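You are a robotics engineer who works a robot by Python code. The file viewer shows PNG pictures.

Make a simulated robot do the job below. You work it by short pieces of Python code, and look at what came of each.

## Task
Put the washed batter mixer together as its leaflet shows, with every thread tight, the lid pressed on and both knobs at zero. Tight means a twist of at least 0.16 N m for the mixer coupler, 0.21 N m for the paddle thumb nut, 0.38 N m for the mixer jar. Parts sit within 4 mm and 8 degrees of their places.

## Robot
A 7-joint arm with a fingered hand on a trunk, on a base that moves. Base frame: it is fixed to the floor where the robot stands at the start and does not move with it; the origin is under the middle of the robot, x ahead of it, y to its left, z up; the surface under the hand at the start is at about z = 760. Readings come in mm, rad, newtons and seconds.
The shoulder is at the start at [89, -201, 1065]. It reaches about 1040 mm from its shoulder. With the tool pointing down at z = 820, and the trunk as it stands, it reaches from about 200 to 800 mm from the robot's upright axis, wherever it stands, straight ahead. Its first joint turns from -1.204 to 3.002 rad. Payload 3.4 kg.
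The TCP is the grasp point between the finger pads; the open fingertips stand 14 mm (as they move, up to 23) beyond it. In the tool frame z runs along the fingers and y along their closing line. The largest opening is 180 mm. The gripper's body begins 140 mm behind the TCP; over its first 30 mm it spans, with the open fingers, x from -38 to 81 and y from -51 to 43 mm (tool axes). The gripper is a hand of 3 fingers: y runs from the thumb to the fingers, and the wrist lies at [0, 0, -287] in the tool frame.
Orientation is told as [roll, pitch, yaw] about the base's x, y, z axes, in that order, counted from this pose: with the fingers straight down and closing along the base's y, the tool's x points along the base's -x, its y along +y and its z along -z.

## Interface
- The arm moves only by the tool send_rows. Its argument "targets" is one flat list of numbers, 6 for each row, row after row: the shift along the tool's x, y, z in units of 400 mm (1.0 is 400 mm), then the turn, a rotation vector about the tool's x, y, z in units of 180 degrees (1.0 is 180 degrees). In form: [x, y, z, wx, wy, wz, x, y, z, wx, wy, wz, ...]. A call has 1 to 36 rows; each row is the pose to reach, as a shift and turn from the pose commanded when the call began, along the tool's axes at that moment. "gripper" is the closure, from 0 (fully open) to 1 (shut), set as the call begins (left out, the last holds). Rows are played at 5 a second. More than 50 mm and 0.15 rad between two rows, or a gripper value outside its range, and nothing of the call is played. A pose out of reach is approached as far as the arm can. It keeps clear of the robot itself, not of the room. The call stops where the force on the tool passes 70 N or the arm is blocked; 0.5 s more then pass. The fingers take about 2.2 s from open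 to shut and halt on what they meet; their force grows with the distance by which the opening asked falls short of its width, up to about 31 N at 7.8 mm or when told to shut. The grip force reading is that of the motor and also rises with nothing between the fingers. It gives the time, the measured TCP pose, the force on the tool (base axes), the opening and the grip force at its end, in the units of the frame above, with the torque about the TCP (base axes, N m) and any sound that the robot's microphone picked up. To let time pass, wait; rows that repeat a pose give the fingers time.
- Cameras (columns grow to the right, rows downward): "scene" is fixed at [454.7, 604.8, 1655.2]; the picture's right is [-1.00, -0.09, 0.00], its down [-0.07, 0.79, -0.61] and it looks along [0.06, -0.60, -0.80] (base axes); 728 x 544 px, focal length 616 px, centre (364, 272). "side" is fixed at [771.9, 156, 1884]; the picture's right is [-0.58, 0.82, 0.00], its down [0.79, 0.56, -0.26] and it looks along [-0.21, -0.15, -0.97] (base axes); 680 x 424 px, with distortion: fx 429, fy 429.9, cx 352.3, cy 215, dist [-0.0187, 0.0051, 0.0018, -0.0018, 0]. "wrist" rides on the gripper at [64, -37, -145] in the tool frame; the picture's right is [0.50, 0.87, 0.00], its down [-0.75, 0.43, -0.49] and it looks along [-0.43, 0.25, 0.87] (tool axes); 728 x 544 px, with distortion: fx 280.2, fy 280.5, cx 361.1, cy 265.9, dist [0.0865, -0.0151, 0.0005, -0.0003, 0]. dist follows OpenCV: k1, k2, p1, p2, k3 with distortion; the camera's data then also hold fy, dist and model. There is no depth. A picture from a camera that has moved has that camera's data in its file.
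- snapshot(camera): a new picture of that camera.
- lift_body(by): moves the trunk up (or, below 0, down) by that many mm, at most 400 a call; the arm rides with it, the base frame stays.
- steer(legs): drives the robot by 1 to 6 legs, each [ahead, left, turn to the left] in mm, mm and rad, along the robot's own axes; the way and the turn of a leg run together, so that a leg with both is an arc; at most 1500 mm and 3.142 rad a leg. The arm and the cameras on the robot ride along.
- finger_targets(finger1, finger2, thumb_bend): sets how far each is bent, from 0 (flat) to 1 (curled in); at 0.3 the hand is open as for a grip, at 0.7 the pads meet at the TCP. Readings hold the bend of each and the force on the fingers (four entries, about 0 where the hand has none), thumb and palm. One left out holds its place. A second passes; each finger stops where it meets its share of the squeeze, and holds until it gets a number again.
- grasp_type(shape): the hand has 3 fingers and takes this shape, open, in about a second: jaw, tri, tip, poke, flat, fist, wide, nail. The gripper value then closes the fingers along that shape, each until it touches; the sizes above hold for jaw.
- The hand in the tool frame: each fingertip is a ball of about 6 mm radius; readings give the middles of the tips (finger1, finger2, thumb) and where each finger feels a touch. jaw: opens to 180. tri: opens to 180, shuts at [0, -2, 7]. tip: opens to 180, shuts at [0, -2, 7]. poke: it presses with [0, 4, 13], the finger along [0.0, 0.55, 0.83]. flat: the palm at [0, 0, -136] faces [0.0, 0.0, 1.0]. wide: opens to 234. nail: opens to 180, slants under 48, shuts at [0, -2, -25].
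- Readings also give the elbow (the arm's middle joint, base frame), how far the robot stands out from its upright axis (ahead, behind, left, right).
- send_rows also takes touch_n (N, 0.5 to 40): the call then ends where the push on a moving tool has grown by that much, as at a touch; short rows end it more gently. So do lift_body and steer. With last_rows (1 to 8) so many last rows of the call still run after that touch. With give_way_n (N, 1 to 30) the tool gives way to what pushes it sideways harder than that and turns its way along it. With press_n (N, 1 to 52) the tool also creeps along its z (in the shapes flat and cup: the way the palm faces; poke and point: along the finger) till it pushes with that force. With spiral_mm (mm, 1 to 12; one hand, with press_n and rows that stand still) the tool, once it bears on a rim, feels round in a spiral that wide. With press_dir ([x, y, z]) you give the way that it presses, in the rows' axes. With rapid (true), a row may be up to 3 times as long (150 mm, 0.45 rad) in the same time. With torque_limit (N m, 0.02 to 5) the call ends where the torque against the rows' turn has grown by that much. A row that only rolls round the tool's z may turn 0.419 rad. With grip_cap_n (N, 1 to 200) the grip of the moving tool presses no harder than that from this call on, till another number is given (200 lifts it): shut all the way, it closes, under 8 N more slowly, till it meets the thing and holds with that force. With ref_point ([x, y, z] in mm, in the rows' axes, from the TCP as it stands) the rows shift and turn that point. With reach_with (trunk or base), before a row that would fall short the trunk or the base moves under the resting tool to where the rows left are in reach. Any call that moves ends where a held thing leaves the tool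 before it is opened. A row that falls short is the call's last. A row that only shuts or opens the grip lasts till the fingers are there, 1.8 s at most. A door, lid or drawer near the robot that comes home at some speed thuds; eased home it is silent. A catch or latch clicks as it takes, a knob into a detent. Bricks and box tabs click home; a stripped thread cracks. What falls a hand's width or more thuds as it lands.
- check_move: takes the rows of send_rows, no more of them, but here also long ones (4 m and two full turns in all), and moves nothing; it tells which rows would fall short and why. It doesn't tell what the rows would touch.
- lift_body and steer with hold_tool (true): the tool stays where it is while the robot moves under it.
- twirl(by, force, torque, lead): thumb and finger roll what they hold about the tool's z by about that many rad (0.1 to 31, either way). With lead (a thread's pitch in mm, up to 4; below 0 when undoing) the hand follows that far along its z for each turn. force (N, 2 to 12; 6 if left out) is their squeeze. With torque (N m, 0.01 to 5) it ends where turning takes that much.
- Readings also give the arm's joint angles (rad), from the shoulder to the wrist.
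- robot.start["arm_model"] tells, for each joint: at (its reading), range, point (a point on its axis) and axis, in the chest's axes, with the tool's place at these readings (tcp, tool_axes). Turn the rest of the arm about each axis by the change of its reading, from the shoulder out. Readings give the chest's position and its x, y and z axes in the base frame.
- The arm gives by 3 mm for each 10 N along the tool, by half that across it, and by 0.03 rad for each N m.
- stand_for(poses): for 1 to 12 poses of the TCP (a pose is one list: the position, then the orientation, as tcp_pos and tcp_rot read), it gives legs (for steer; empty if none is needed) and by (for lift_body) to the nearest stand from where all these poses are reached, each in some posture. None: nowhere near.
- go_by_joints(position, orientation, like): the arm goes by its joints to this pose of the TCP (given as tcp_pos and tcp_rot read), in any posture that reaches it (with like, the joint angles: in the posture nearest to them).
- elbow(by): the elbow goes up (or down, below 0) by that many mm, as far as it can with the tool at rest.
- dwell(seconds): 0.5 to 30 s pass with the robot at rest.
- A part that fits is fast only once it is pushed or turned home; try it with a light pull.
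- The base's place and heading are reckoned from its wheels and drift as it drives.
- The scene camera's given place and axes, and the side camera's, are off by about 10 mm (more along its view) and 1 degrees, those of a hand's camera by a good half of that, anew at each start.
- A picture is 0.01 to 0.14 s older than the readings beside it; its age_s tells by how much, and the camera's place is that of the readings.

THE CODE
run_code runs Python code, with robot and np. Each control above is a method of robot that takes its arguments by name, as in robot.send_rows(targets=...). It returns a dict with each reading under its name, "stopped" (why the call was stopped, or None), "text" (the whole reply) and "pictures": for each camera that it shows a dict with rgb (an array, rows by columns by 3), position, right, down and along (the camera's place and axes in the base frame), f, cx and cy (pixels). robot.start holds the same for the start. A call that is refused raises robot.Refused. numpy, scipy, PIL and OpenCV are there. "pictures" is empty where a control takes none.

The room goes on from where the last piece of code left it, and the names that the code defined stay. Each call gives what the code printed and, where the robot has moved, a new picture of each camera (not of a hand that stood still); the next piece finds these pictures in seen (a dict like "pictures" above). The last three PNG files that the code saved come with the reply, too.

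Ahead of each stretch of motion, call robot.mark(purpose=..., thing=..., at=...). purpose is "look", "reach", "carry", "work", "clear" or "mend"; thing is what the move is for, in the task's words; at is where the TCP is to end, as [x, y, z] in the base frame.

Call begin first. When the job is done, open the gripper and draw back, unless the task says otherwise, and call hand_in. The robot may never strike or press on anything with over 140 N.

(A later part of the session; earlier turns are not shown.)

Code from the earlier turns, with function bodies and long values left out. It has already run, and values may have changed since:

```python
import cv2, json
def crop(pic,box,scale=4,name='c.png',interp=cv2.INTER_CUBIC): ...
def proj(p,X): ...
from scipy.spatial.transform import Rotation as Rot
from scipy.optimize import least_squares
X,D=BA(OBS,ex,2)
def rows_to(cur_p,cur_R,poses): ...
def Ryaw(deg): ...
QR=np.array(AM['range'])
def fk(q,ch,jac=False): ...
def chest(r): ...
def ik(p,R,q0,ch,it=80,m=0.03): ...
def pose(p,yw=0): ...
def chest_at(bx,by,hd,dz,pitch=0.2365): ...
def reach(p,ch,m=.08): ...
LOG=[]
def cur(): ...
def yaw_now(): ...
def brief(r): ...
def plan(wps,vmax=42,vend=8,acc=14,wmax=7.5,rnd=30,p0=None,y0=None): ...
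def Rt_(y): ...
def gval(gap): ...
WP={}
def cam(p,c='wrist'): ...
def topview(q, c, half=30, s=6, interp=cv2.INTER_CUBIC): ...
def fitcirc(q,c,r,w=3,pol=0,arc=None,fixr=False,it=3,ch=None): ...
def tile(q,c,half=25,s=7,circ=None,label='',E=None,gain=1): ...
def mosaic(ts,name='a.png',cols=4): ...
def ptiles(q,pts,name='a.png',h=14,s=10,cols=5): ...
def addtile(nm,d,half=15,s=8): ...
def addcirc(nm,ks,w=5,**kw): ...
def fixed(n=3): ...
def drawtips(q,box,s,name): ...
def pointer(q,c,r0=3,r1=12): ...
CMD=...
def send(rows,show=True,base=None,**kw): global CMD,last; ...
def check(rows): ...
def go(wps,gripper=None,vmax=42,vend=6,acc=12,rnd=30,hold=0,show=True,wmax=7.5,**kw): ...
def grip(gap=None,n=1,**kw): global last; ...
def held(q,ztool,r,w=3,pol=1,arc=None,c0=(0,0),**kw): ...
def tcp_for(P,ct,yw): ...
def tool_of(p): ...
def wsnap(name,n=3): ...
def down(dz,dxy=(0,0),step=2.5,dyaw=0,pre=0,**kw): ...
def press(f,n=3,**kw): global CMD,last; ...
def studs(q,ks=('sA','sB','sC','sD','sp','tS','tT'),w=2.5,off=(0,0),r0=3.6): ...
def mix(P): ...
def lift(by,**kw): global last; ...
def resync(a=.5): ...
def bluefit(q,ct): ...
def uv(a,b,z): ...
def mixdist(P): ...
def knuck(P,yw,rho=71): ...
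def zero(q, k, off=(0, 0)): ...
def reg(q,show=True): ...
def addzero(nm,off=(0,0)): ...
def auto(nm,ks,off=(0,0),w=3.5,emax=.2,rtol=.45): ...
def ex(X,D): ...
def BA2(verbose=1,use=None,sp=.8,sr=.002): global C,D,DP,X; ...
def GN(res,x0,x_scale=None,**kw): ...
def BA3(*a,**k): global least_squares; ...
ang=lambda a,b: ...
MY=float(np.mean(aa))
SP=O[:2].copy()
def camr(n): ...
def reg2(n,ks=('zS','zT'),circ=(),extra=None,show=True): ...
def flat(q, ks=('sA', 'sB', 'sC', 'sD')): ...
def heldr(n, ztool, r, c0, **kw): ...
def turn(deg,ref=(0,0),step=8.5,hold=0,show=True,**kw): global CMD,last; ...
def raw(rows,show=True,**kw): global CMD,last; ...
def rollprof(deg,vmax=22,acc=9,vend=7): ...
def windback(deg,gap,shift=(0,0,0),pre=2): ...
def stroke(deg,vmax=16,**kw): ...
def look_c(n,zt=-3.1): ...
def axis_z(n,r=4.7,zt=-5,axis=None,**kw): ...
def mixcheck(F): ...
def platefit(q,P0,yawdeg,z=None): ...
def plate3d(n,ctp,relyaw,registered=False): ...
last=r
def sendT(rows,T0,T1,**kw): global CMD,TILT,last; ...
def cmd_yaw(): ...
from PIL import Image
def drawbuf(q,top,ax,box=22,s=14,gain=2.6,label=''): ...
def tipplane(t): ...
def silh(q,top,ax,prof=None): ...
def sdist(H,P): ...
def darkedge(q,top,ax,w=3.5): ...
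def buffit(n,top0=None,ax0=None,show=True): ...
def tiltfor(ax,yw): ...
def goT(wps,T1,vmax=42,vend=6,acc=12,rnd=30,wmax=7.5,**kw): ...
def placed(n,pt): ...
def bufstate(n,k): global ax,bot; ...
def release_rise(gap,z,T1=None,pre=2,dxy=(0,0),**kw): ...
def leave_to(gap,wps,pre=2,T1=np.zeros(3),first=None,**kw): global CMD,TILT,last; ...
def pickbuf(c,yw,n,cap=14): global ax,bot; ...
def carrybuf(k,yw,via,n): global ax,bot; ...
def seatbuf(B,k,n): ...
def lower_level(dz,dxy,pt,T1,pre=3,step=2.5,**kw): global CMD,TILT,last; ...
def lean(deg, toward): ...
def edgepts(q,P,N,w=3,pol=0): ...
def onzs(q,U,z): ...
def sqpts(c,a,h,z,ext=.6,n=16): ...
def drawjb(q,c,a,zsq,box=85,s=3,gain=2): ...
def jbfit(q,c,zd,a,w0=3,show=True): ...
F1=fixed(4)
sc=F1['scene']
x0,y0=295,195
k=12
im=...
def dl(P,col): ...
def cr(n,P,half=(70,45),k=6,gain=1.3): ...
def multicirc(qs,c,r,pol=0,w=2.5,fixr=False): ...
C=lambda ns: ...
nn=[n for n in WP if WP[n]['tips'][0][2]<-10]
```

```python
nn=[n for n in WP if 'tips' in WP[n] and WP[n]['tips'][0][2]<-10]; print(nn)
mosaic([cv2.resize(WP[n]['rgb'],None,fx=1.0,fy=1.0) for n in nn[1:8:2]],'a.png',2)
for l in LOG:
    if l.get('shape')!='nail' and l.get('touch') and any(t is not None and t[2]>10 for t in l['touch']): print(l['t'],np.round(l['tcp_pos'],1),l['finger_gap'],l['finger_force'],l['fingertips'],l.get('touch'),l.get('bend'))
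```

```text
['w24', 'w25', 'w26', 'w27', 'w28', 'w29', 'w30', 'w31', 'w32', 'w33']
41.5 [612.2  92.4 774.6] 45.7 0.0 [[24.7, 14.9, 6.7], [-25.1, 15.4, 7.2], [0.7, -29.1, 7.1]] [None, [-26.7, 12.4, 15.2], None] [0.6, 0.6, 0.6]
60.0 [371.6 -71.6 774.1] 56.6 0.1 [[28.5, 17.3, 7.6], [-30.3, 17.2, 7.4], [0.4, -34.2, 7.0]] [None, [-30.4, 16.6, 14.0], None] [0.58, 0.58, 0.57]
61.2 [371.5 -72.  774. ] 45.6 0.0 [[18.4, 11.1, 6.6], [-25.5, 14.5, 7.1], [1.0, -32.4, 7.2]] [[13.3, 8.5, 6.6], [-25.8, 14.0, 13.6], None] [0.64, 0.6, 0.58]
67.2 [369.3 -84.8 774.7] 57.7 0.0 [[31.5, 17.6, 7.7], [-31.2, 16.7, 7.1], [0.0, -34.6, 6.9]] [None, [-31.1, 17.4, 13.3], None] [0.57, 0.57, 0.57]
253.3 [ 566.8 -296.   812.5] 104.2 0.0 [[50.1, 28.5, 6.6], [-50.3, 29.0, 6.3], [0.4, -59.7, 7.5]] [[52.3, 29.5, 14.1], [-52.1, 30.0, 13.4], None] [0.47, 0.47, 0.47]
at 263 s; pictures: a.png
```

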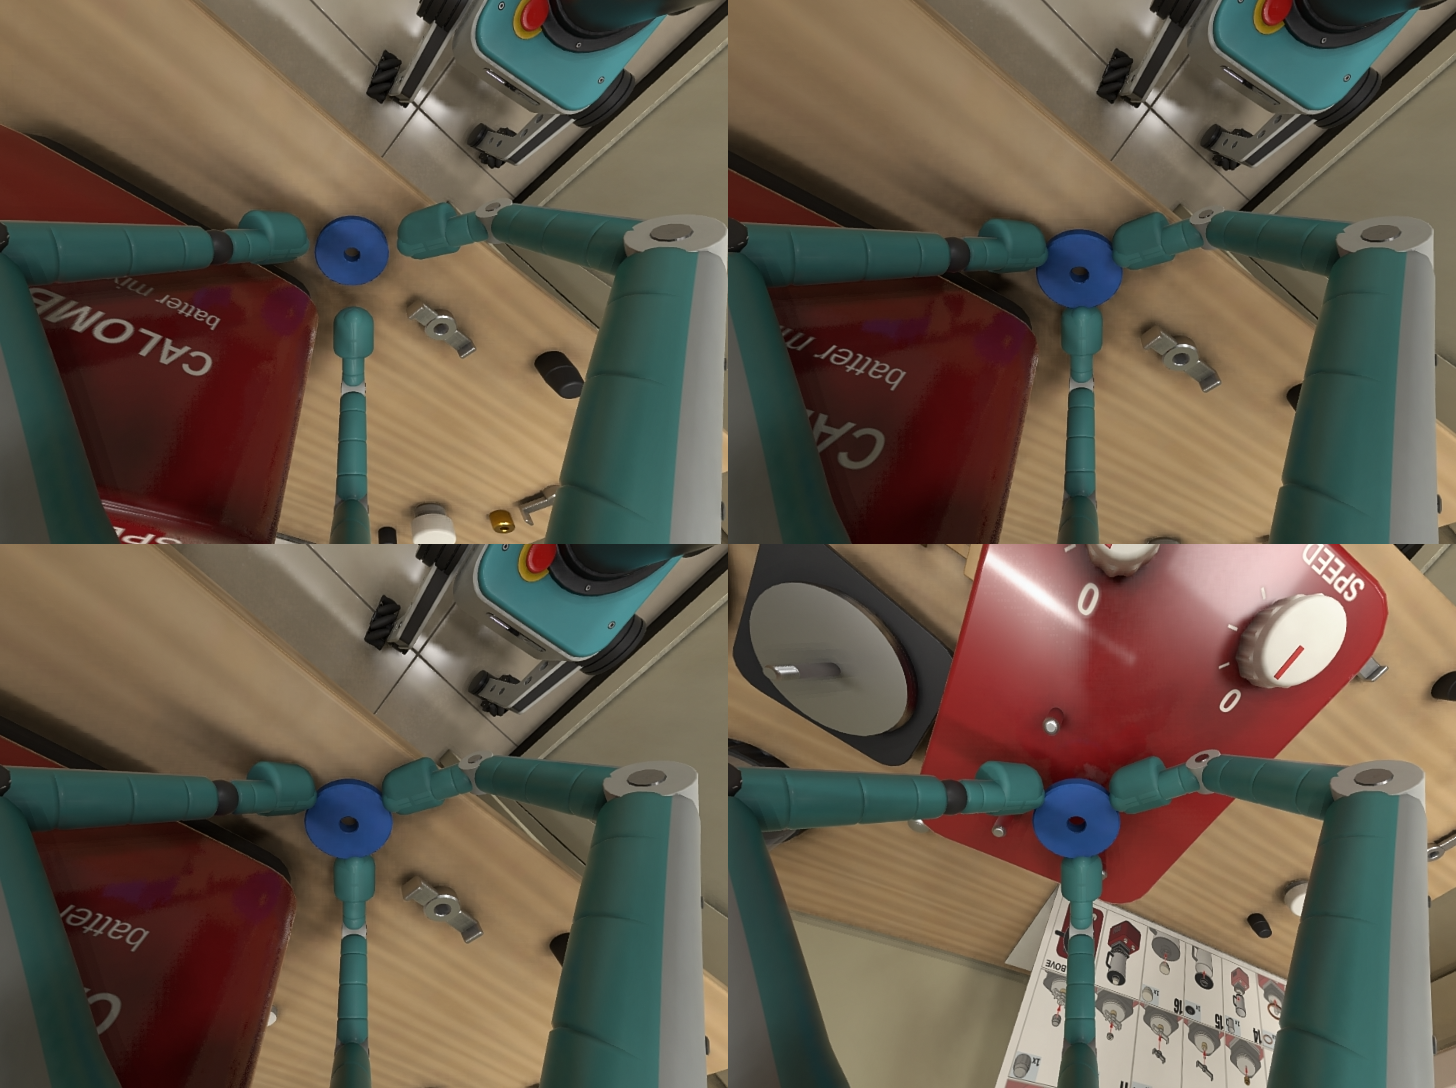

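```python
robot.mark(purpose='clear',thing='jar base',at=[562.4,-116.6,1018])
p=CMD[0].copy(); y=cmd_yaw()
rows=[(p+[0,0,3.5],y)]*2+plan([(np.r_[p[:2],1018],y)],vmax=24,vend=12,acc=10,rnd=5,p0=p+[0,0,3.5],y0=y)
print(check(rows)); send(rows,gripper=float(gval(106)))
wsnap('jbr'); q2=reg2('jbr',circ=('kS','kT'))
x2,im=jbfit(q2,SP,949.5,MY); print('off',x2[:2]-SP[:2],x2[3]-MY)
X['spc']=np.array([631.2,293.0,770.2])
robot.mark(purpose='reach',thing='spacer',at=[631.2,293.0,774.8])
yw=-38
leave_to(40,[(np.array([580,-20,1018]),-10),(np.r_[X['spc'][:2]-[0,10],870],yw),(np.r_[X['spc'][:2],830],yw),(np.r_[X['spc'][:2],797],yw)],pre=0,rnd=45,vend=4)
q=cam(wsnap('sph'))
c,r,E,e=fitcirc(q,X['spc'],4.6,w=2.5,pol=-1); print(c,r,e,len(E))
mosaic([im,tile(q,X['spc'],25,10,[(c,r)],'spc',E,gain=1.5)],'a.png')
```

```text
every row is in reach
t 265.0 stop: None | p [561.4, -113.9, 1008.8] rot [-0.2  0.1 -4. ] F [0.5, 0.0, -0.5] T [-0.02, 0.0, -0.01] gap 105.0 ff 0.1
   tips [[51.1, 29.5, 7.0], [-51.2, 29.7, 6.8], [0.4, -58.6, 6.3]] fF [0.1, 0.0, 0.1, 0.0, 0.1, 0.0] q [1.33, 1.065, -1.121, 2.103, 1.559, -1.827, -0.49]
   > joints allow a turn about the tool's z of: [3.491, -2.443]
   err [-1.   2.7 -9.2]
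reg ['zS', 'zT', 'kS', 'kT'] [-0.1   0.58  0.43] [0.07 0.01 0.03] res 0.15
jar base [ 563.05 -113.12  948.97  -10.02] res 0.1 72 95
off [-0.40540511  1.5186378 ] -0.07805790741910101
t 268.6 stop: None | p [627.3, 293.7, 786.4] rot [ -0.2   0.1 -37.8] F [-0.3, -0.2, 0.5] T [0.01, 0.04, 0.01] gap 39.2 ff 0.2
   tips [[23.3, 13.0, 6.6], [-22.0, 13.1, 6.9], [0.2, -25.9, 6.8]] fF [0.0, 0.0, 0.1, 0.0, 0.0, 0.0] q [1.19, 0.08, -1.501, 1.389, 1.161, -1.534, 0.394]
   > joints allow a turn about the tool's z of: [3.142, -3.316]
   > heard: thud
   err [ -3.9   0.7 -10.6]
[631.46482497 292.18541276 770.2       ] 4.981392209683006 0.1074646821393519 72
at 269 s; pictures: scene, wrist, side, a.png
```

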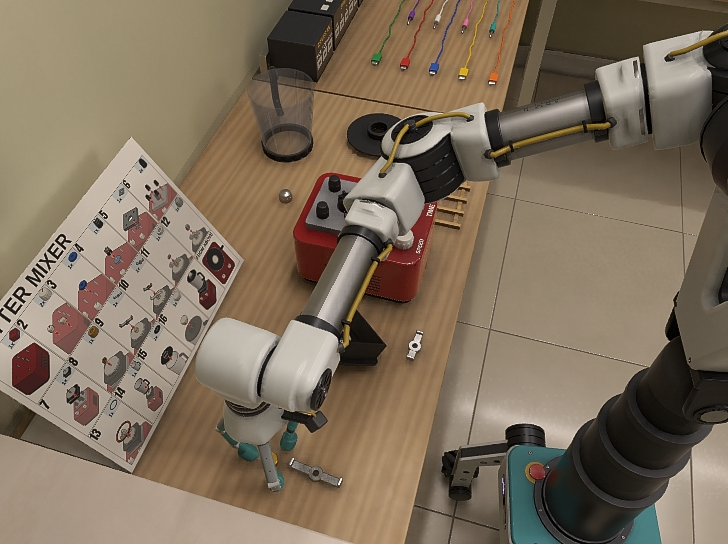

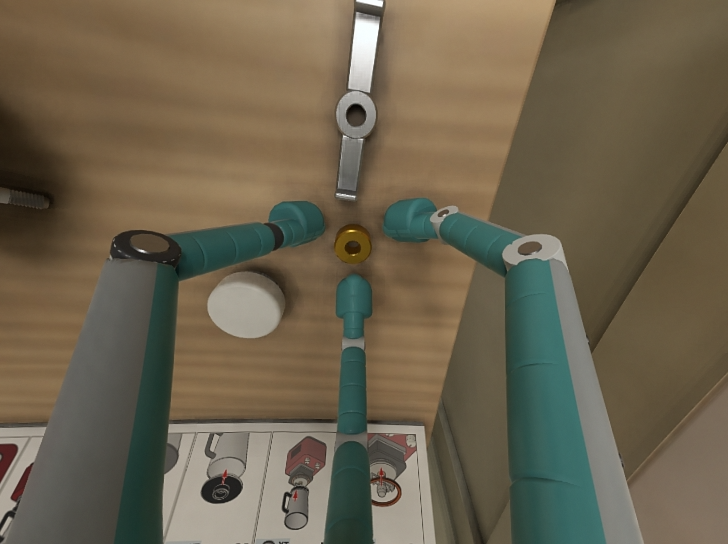

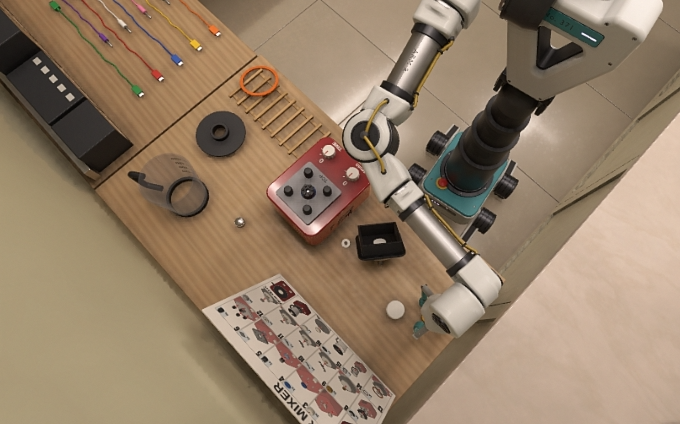

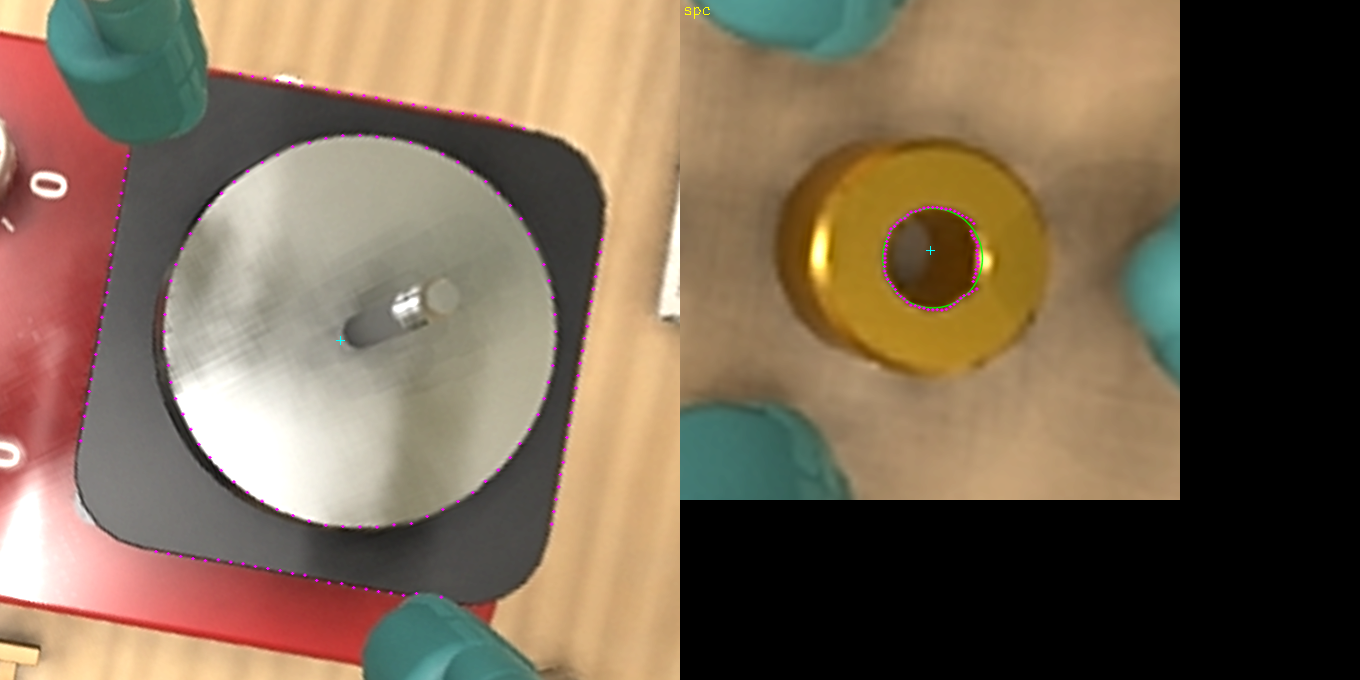

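```python
CMD=list(cur())
F=fixed(4)
crop(F['scene'],(280,160,450,400),5,'a.png')
crop(F['side'],(255,140,425,290),8,'b.png')
print(mixcheck(F))
```

```text
scene [('kS', array([-0.5, -1. ]), 0.11), ('kT', array([0.1, 0.6]), 0.28), ('zS', array([5. , 1.1]), 0.38), ('zT', array([4.1, 5. ]), 0.36)]
side [('kS', array([-1.2, -1. ]), 0.27), ('kT', array([-0.9, -1.2]), 0.2), ('zS', array([-0.9, -0.8]), 0.82), ('zT', array([-0.4, -1.1]), 0.75)]
None
at 269 s; pictures: a.png, b.png
```

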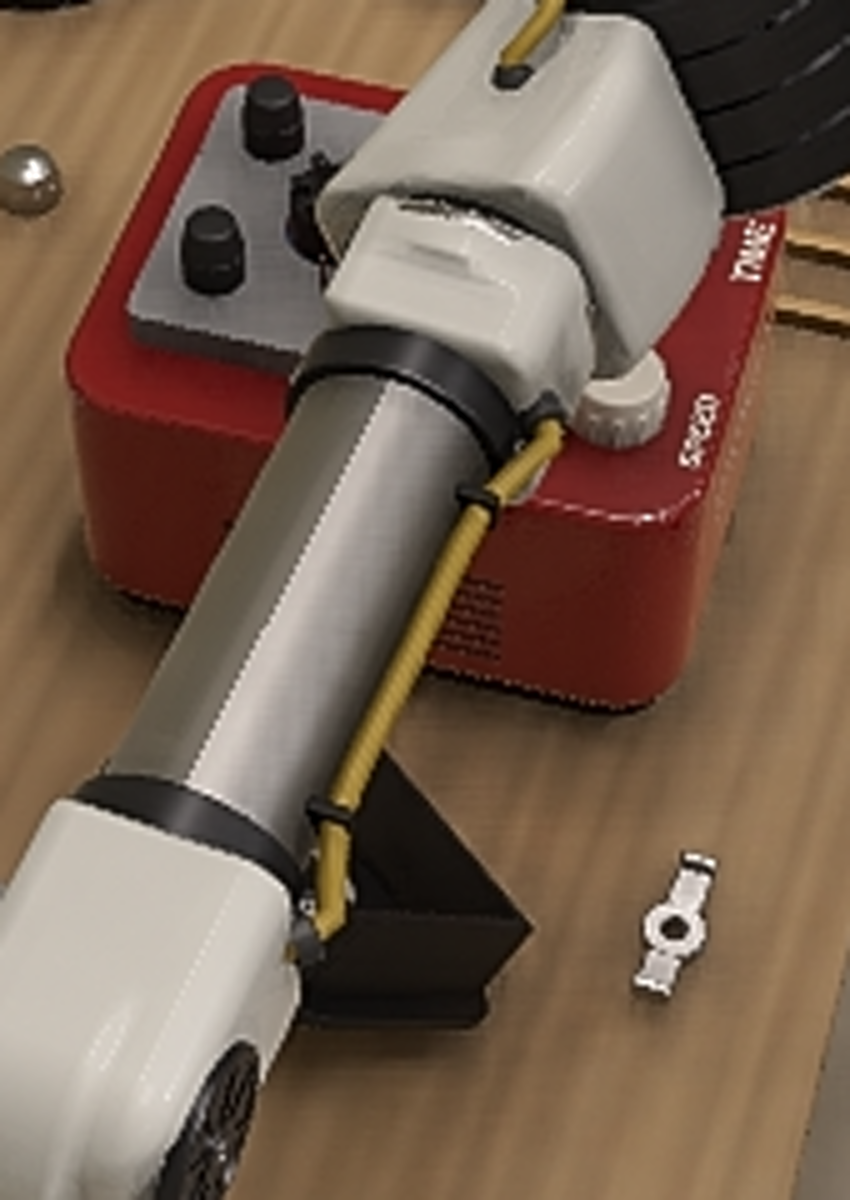

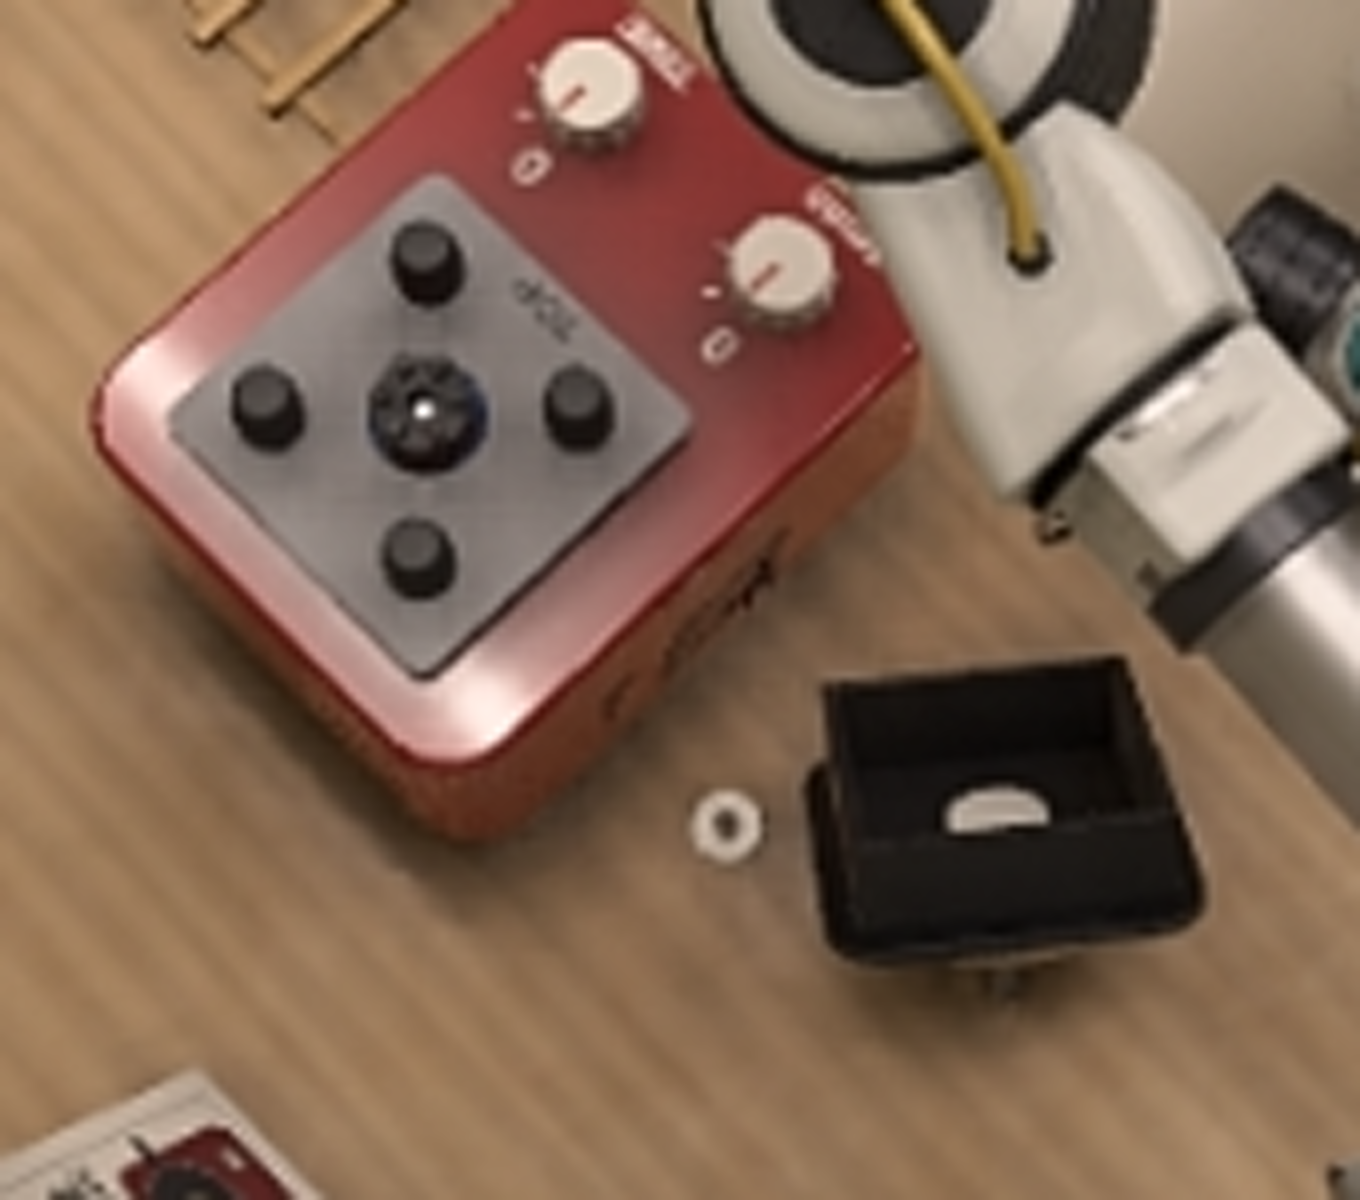

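```python
def jbpose(x):
    # x: position of the skirt's bottom centre (3), azimuth of the shaft, angle of the shaft from straight up, roll
    az,al,ro=np.radians(x[3:6]); n_=np.array([np.cos(az),np.sin(az),0]); a=np.sin(al)*n_+np.cos(al)*np.array([0,0,1.]); m=-np.cos(al)*n_+np.sin(al)*np.array([0,0,1.]); e=np.cross(a,m)
    m,e=np.cos(ro)*m+np.sin(ro)*e,-np.sin(ro)*m+np.cos(ro)*e
    return x[:3],np.c_[m,e,a]
def jbP(x,L): o,M=jbpose(x); return o+np.array(L,float)@M.T
sd=lambda p:np.array([255,140])+(np.array(p)+.5)/8-.5
sn=lambda p:np.array([280,160])+(np.array(p)+.5)/5-.5
qw=cam(WP['sph'])
crop(qw,(0,80,140,300),5,'c.png')
hs=50
obs=[(F['side'],(-hs,-hs,0),sd((823,683))),(F['side'],(-hs,hs,0),sd((1127,657))),(F['side'],(hs,hs,0),sd((1187,810))),(F['side'],(hs,-hs,0),sd((843,850))),(F['scene'],(hs,hs,0),sn((533,927))),(qw,(0,0,94),(49,202))]
def f(x):
    o=[(proj(q,jbP(x,[L]))[0]-uu)/.7 for q,L,uu in obs]
    Z=jbP(x,[(-60,45,38),(-60,-45,38),(-4,0,94)])[:,2]-759.8
    return np.r_[np.concatenate(o),Z/1.0]
s=least_squares(f,[510,60,830,40,135,0],x_scale=[1,1,1,1,1,1]); xj=s.x; print(np.round(xj,1),np.round(s.fun,1))
def sq(h,a,r=0,n=10):
    P=[]
    for k in range(4):
        b=k*np.pi/2; cb,sb=np.cos(b+np.pi/4)*np.sqrt(2),np.sin(b+np.pi/4)*np.sqrt(2)
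        for t in np.linspace(b,b+np.pi/2,6): P.append((cb*(h-r)+r*np.cos(t),sb*(h-r)+r*np.sin(t),a))
    return np.array(P+[P[0]])
def ci(r,a): t=np.linspace(0,2*np.pi,40); return np.c_[r*np.cos(t),r*np.sin(t),0*t+a]
JL=[(sq(50,0),(0,255,0)),(sq(50,28),(0,160,0)),(sq(60,28,14),(255,0,255)),(sq(60,38,14),(255,0,0)),(ci(45.6,50),(0,255,255)),(np.array([(0,0,50),(0,0,94)]),(255,255,0))]
def overlay(q,box,k,lines,gain=2.2):
    x0,y0,x1,y1=box; im=cv2.resize(np.clip(q['rgb'][y0:y1,x0:x1]*gain,0,255).astype(np.uint8),None,fx=k,fy=k,interpolation=cv2.INTER_CUBIC)
    for P,col in lines:
        P=np.concatenate([np.linspace(P[i],P[i+1],6) for i in range(len(P)-1)])
        cv2.polylines(im,[(((proj(q,P)-[x0,y0]+.5)*k-.5)*16).astype(np.int32)],False,col,1,cv2.LINE_AA,4)
    return im
L=[(jbP(xj,P),c_) for P,c_ in JL]
mosaic([overlay(F['side'],(345,210,415,275),11,L),overlay(F['scene'],(320,295,400,380),8.4,L)],'a.png')
mosaic([overlay(qw,(0,60,140,300),4,L)],'b.png')
```

```text
[ 519.    39.1  711.7   41.7   74.8 -169.6] [-15.4   1.6 -18.4  -4.1 -22.   -8.4  -8.4  -6.1 -14.1  45.9  -1.6  -7.6  26.6  11.  -19.6]
at 269 s; pictures: c.png, a.png, b.png
```

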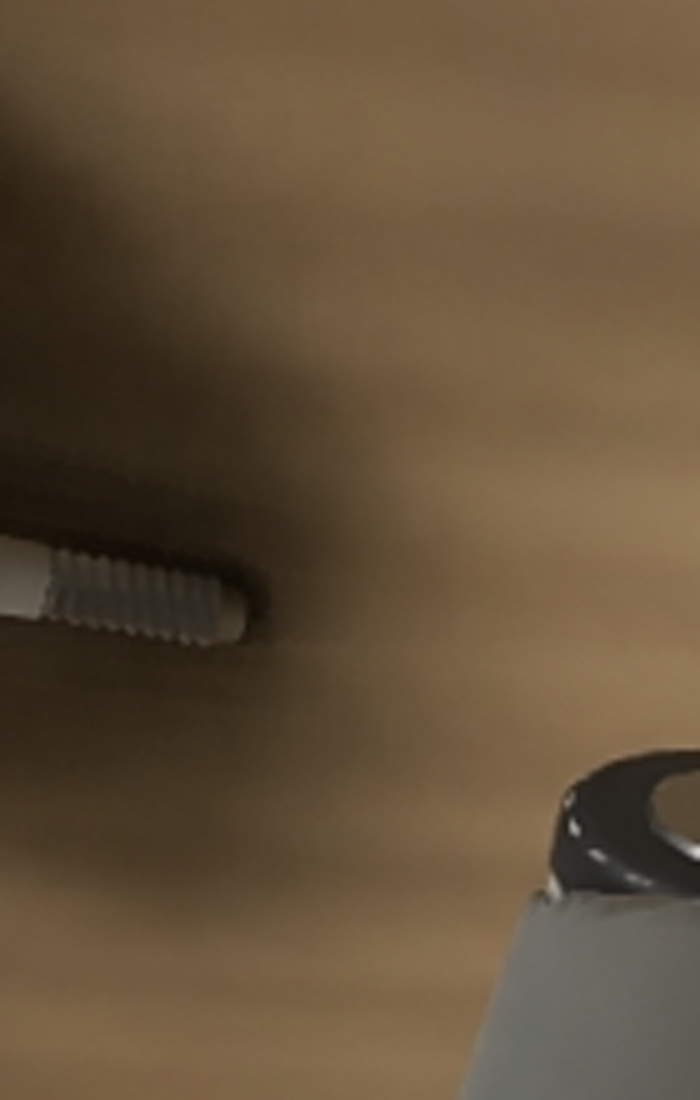

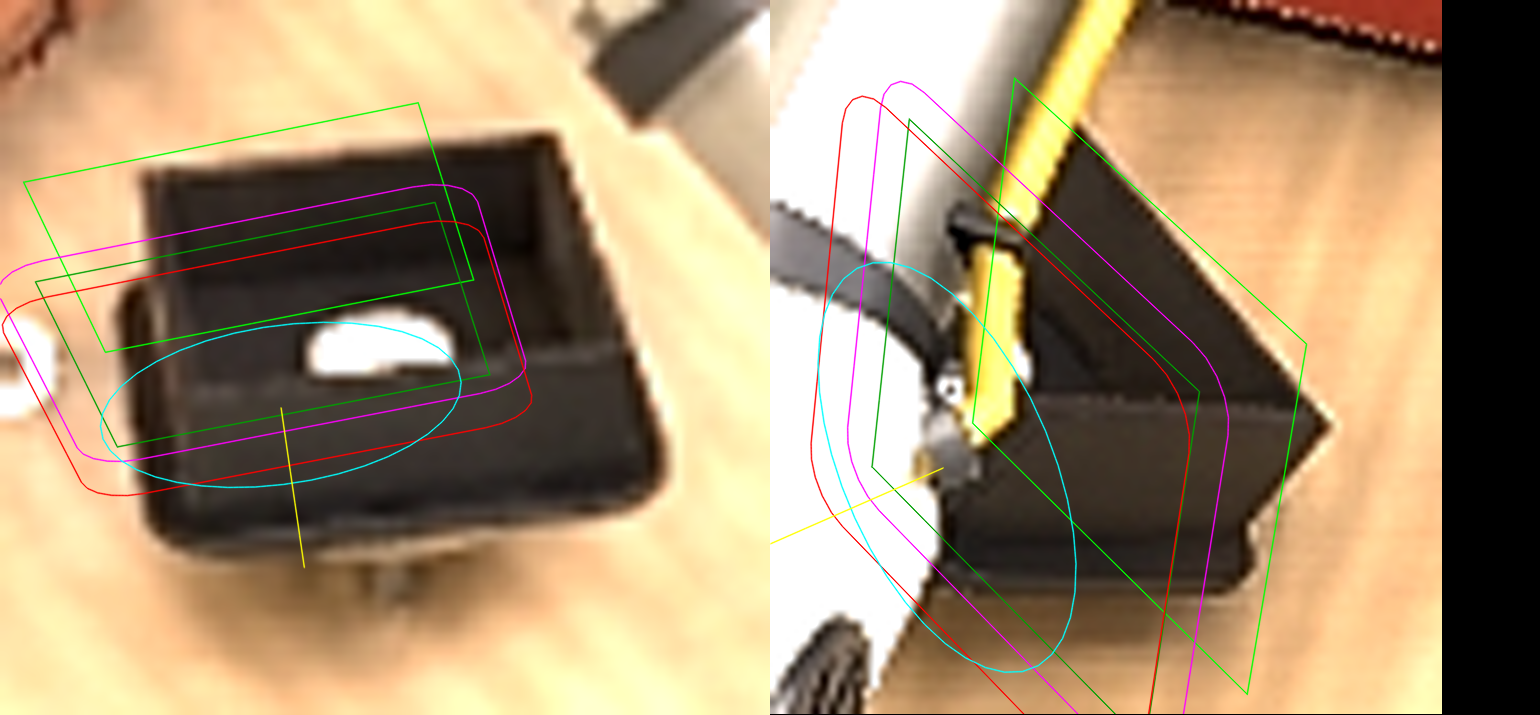

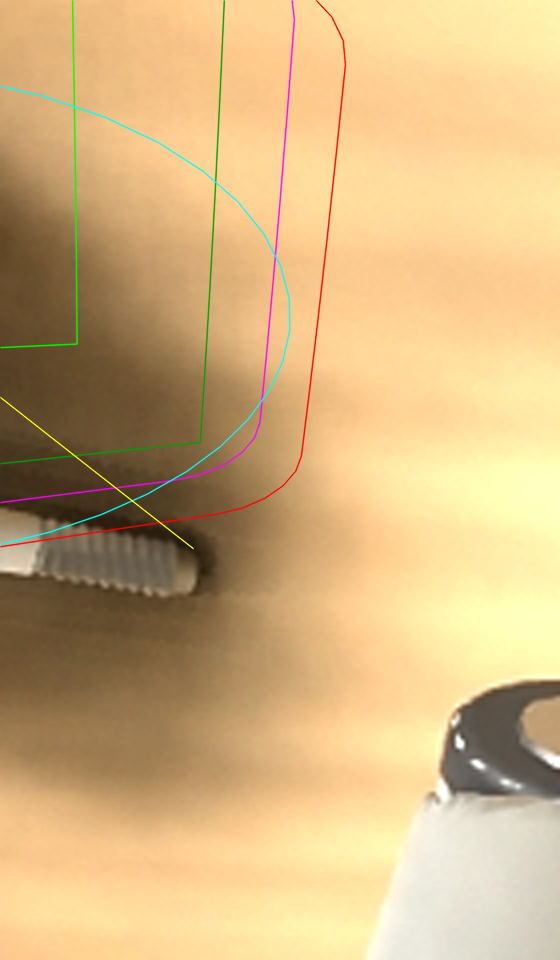

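```python
obs=[(F['side'],(-1,1,0),sd((823,683))),(F['side'],(-1,-1,0),sd((1127,657))),(F['side'],(1,-1,0),sd((1187,810))),(F['side'],(1,1,0),sd((843,850))),(F['scene'],(1,-1,0),sn((533,927)))]
def f(x):
    o=[(proj(q,jbP(x,[np.array(L)*x[6]]))[0]-uu)/.7 for q,L,uu in obs]+[(proj(qw,jbP(x,[(0,0,x[7])]))[0]-(47.5,203))/1.5]
    Z=jbP(x,[(-60,45,38),(-60,-45,38),(-3.5,0,x[7])])[:,2]-759.8
    return np.r_[np.concatenate(o),Z/1.0,(x[7]-94)/2]
s=least_squares(f,[510,60,830,40,135,0,50,94]); xj=s.x; print(np.round(xj,1),np.round(s.fun,1))
L=[(jbP(xj,P),c_) for P,c_ in JL]
mosaic([overlay(F['side'],(345,210,415,275),11,L),overlay(F['scene'],(320,295,400,380),8.4,L),overlay(qw,(0,60,140,300),3,L)],'a.png')
print(np.round(jbP(xj,[(-60,45,38),(-60,-45,38),(0,0,94),(60,0,38),(50,0,0),(-50,0,0),(0,0,35)]),1))
print(robot.start['arm_model'])
print({k:last[k] for k in ('joint angles','elbow','chest position','chest axes','robot x, y, heading','trunk travel left (down, up)')})
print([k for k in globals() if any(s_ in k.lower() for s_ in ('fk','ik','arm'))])
```

```text
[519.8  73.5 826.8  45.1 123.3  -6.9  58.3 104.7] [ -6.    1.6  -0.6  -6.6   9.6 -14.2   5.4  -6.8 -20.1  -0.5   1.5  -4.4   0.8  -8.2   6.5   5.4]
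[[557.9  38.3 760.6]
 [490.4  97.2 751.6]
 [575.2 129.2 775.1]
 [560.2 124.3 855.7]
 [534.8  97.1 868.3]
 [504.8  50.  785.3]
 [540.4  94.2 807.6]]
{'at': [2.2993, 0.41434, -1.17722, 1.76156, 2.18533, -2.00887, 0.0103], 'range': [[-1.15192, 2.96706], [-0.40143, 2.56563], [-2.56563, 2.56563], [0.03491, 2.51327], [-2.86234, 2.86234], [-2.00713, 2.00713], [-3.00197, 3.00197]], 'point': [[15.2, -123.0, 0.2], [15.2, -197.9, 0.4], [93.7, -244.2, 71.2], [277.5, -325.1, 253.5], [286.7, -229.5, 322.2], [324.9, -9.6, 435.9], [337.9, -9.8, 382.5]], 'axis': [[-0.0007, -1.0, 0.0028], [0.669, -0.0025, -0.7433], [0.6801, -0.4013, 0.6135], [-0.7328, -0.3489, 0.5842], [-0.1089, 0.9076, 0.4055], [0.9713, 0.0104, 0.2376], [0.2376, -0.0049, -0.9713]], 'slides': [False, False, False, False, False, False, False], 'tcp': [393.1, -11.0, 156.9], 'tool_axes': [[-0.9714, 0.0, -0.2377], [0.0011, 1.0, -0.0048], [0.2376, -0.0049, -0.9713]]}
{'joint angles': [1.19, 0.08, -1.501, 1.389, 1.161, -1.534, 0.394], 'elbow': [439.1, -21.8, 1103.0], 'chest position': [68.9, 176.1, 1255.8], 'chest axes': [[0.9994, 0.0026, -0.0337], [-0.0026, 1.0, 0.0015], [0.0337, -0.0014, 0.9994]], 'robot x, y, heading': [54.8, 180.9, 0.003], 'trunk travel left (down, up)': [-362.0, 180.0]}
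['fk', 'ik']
at 269 s; pictures: none, as the robot has not moved
```

```python
obs[-1]=(F['scene'],(-1,-1,0),sn((533,927)))
s=least_squares(f,[510,60,830,40,135,0,50,94]); xj=s.x; print(np.round(xj,1),np.round(s.fun,1))
L=[(jbP(xj,P),c_) for P,c_ in JL]
mosaic([overlay(F['side'],(345,210,415,275),11,L),overlay(F['scene'],(320,295,400,380),8.4,L),overlay(qw,(0,60,140,300),3,L)],'a.png')
print(np.round(jbP(xj,[(-60,45,38),(-60,-45,38),(0,0,94),(60,0,38),(50,0,0),(-50,0,0),(0,0,35)]),1))
```

```text
[532.9  77.5 829.4  41.6 133.2   0.2  50.7  97.4] [-0.4  0.7 -0.2 -0.6 -1.2  0.9  1.1  0.2  0.6  0.6 -0.4  0.1 -0.3 -0.   0.3  1.7]
[[552.5  35.  759.5]
 [492.9 102.4 759.8]
 [584.1 122.9 765. ]
 [584.5 123.  847.1]
 [558.6 100.1 865.8]
 [507.2  54.8 793. ]
 [552.   94.4 805.4]]
at 269 s; pictures: none, as the robot has not moved
```

```python
mosaic([overlay(F['side'],(345,210,415,275),11,L),overlay(F['scene'],(320,295,400,380),8.4,L)],'ov.png')
ch=(np.array(last['chest position']),np.array(last['chest axes']).T); qn=np.array(last['joint angles'])
p_,R_,_=fk(qn,ch); print(np.round(p_-cur()[0],1))
o,M=jbpose(xj); m_,e_,a_=M.T
def graspR(extra=0):
    # tool z toward -m, thumb (-y) on the disc side; extra tips the hand toward the vertical
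    z=-m_; y=-a_; R=np.c_[np.cross(y,z),y,z]
    return Rot.from_rotvec(e_*np.radians(extra)).as_matrix()@R
for ex in (0,10,20,-10):
    R=graspR(ex); p=o+M@np.array([27,0,42]); print(ex,np.round(R[:,2],2),np.round(p,0))
    rng=np.random.default_rng(0); sol=[]
    for i in range(25):
        q0=qn+rng.normal(0,.5,7)*(i>0); q0[6]=rng.uniform(-3,3); qq,er,ps=ik(p,R,np.clip(q0,QR[:,0]+.05,QR[:,1]-.05),ch)
        if er<1: sol.append((np.round(qq,2).tolist(),np.round(ps[3]).tolist()))
    for s_ in sol[:6]: print('   ',s_)
```

```text
[-2.1  1.4  2.5]
0 [-0.51 -0.45 -0.73] [570. 110. 820.]
    ([1.36, -0.01, -1.8, 0.95, 1.71, -1.98, -2.86], [456.0, 13.0, 1157.0])
    ([1.56, -0.14, -2.29, 0.91, 2.17, -1.74, -2.97], [461.0, 56.0, 1218.0])
    ([1.39, -0.02, -1.86, 0.95, 1.76, -1.94, -2.86], [458.0, 16.0, 1166.0])
    ([1.37, -0.01, -1.81, 0.95, 1.72, -1.97, -2.86], [457.0, 14.0, 1159.0])
    ([1.36, -0.01, -1.8, 0.95, 1.71, -1.98, -2.86], [456.0, 13.0, 1157.0])
    ([1.56, -0.14, -2.29, 0.91, 2.17, -1.74, -2.97], [461.0, 56.0, 1218.0])
10 [-0.41 -0.36 -0.84] [570. 110. 820.]
    ([1.27, 0.18, -1.55, 1.27, 1.5, -1.98, -2.72], [448.0, -57.0, 1131.0])
    ([1.74, -0.06, -2.39, 1.22, 2.26, -1.44, -2.9], [467.0, 24.0, 1284.0])
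    ([1.47, 0.15, -1.86, 1.27, 1.77, -1.76, -2.73], [465.0, -47.0, 1194.0])
    ([1.27, 0.18, -1.55, 1.27, 1.5, -1.97, -2.72], [449.0, -57.0, 1132.0])
    ([1.38, 0.17, -1.73, 1.27, 1.65, -1.86, -2.72], [459.0, -55.0, 1167.0])
    ([1.52, 0.12, -1.96, 1.26, 1.85, -1.7, -2.75], [468.0, -39.0, 1213.0])
20 [-0.3  -0.26 -0.92] [570. 110. 820.]
    ([1.14, 0.3, -1.36, 1.51, 1.32, -1.98, -2.66], [426.0, -104.0, 1096.0])
    ([1.49, 0.29, -1.84, 1.52, 1.68, -1.62, -2.64], [459.0, -103.0, 1205.0])
    ([1.53, 0.28, -1.89, 1.52, 1.72, -1.58, -2.64], [461.0, -99.0, 1219.0])
    ([1.28, 0.32, -1.54, 1.52, 1.46, -1.84, -2.64], [441.0, -111.0, 1137.0])
    ([1.41, 0.31, -1.72, 1.52, 1.59, -1.71, -2.63], [453.0, -109.0, 1179.0])
    ([1.27, 0.32, -1.52, 1.52, 1.45, -1.85, -2.64], [440.0, -111.0, 1134.0])
-10 [-0.6  -0.53 -0.6 ] [570. 110. 820.]
at 269 s; pictures: ov.png
```

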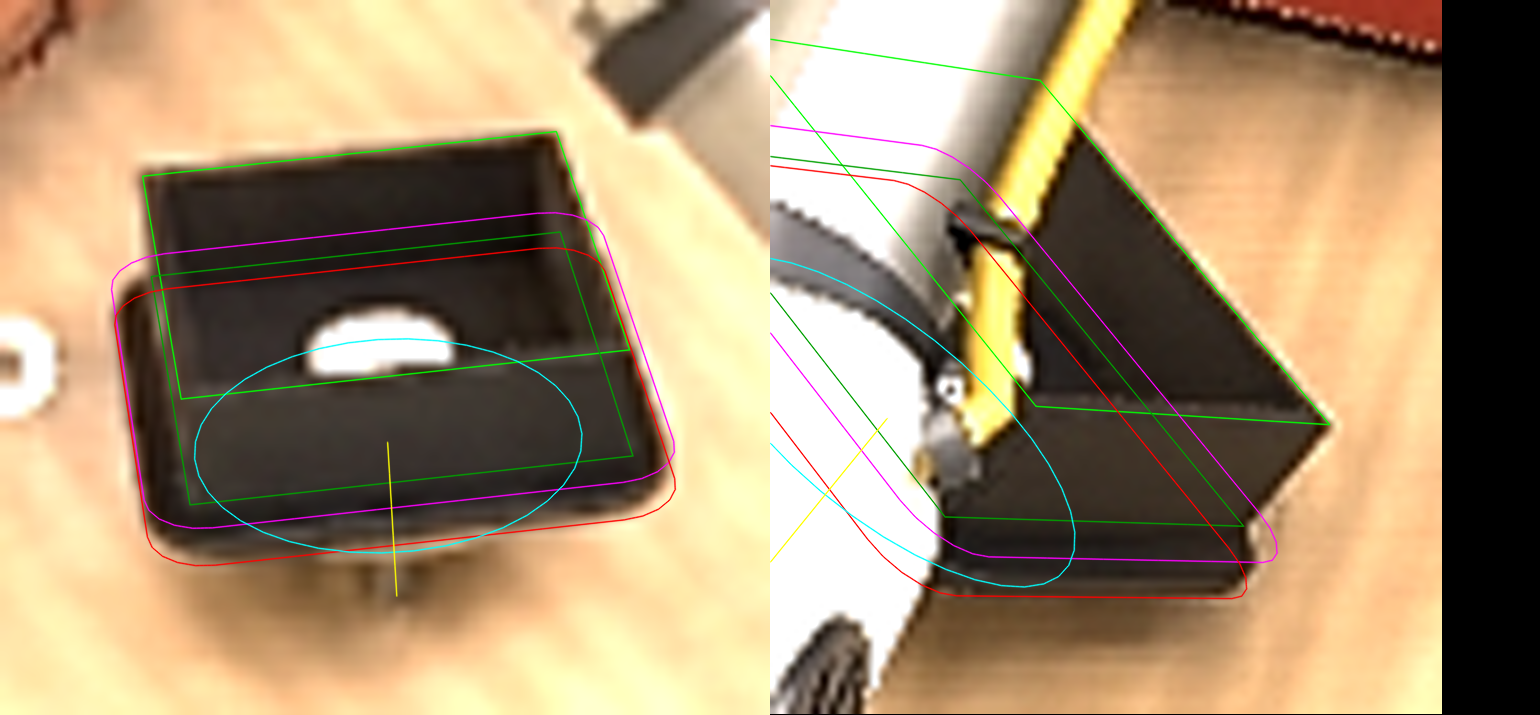

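```python
from scipy.spatial.transform import Slerp
from scipy.interpolate import PchipInterpolator
def plan6(fn,vmax=35,wmax=7.8,a0=.35,aend=.2,acc=.3):
    S=np.linspace(0,1,301); P=[fn(s) for s in S]
    d=[max(np.linalg.norm(P[i+1][0]-P[i][0])/vmax,np.degrees(Rot.from_matrix(P[i+1][1]@P[i][1].T).magnitude())/wmax) for i in range(300)]
    Cc=np.r_[0,np.cumsum(d)]; T=Cc[-1]; steps=[]
    for n in range(1,80):
        st=np.minimum(1,np.minimum(a0+acc*np.arange(n),aend+acc*np.arange(n)[::-1]))
        if st.sum()>=T: break
    cs=np.cumsum(st)*T/st.sum()
    return [fn(s) for s in np.interp(cs,Cc,S)]
def Rtilt(yawdeg,az,tilt):
    """fingers point 'tilt' degrees off straight down, toward azimuth az"""
    a=np.radians(az); return Rot.from_rotvec(np.radians(tilt)*np.array([np.sin(a),-np.cos(a),0])).as_matrix()@Ryaw(yawdeg)
def keys(K):
    """K: rows of (s,x,y,z,yaw,az,tilt)"""
    K=np.array(K,float); f=PchipInterpolator(K[:,0],K[:,1:])
    def fn(s): v=f(s); return v[:3],Rtilt(v[3],v[4],v[5])
    return fn
def send6(poses,dry=False,**kw):
    global last,CMD
    tg=rows_to(CMD[0],CMD[1],poses); c=robot.check_move(targets=tg)['text']
    if dry or 'every row is in reach' not in c:
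        print(len(poses),c)
        if dry: return
        raise RuntimeError('reach')
    r=robot.send_rows(targets=tg,**kw); last=r; LOG.append({k:v for k,v in r.items() if k!='pictures'})
    CMD=list(cur()) if r['stopped'] or 'press_n' in kw else [np.array(poses[-1][0]),poses[-1][1]]
    brief(r); print('   err',np.round(cur()[0]-poses[-1][0],1)); return r
AZ=xj[3]; EX=3; TL=-(180-xj[4]-EX)+3.6   # tilt of the hand
Rg=graspR(EX); TL=-np.degrees(np.arccos(-Rg[2,2])); print(TL,np.degrees(Rot.from_matrix(Rtilt(AZ+90,AZ,TL)@Rg.T).magnitude()))
pg=o+M@np.array([30,0,50]); pre=pg-Rg[:,2]*62; print(pg,pre)
p0=CMD[0]; y0=cmd_yaw()
fn=keys([(0,*p0,y0,AZ,0),(.12,p0[0]+2,p0[1]-6,850,y0+3,AZ,0),(.4,640,225,925,y0+65,AZ,-8),(.75,632,172,915,AZ+65,AZ,TL*.7),(1,*pre,AZ+90,AZ,TL)])
appr=plan6(fn); send6(appr,dry=True)
AZ2=15; C2=np.array([545,178,760.]); AL=10
def placed_pose(al,az):
    R=Rtilt(az+90,az,90+EX-al); Mo=R@Rg.T@M; pt=Rg.T@(o-pg)
    edge=C2+50.7*np.array([np.cos(np.radians(az)),np.sin(np.radians(az)),0])
    oo=edge+50.7*Mo[:,0]
    return oo-R@pt,R
pe,Re=placed_pose(AL,AZ2); print(pe, pe-287*Re[:,2])
fl=keys([(0,*pg,AZ+90,AZ,TL),(.15,pg[0]+5,pg[1]+8,pg[2]+45,AZ+90,AZ,TL+6),(.5,565,160,905,AZ+80,AZ-10,20),(.85,pe[0]+5,pe[1],pe[2]+50,AZ2+90,AZ2,86+EX-AL),(1,pe[0],pe[1],pe[2]+12,AZ2+90,AZ2,90+EX-AL)])
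flip=plan6(fl); print(len(flip))
send6(appr[2::3]+[appr[-1],(pg,Rg)]+flip[1::2]+[(pe,Re)],dry=True)
```

```text
-40.246423519586926 0.17949124481074802
[575.56976659 115.20694748 816.98421892] [605.65725609 141.65094156 864.30713254]
27 every row is in reach
fingertips at the last pose, as now bent (base frame): [[611.0, 115.0, 869.0], [581.0, 149.0, 869.0], [618.0, 152.0, 843.0]]
[525.59302709 172.79991728 823.25379559] [250.4386761   99.07253114 858.23029715]
20
22 every row is in reach
fingertips at the last pose, as now bent (base frame): [[537.0, 152.0, 811.0], [526.0, 195.0, 811.0], [536.0, 175.0, 849.0]]
at 269 s; pictures: scene, wrist, side
```

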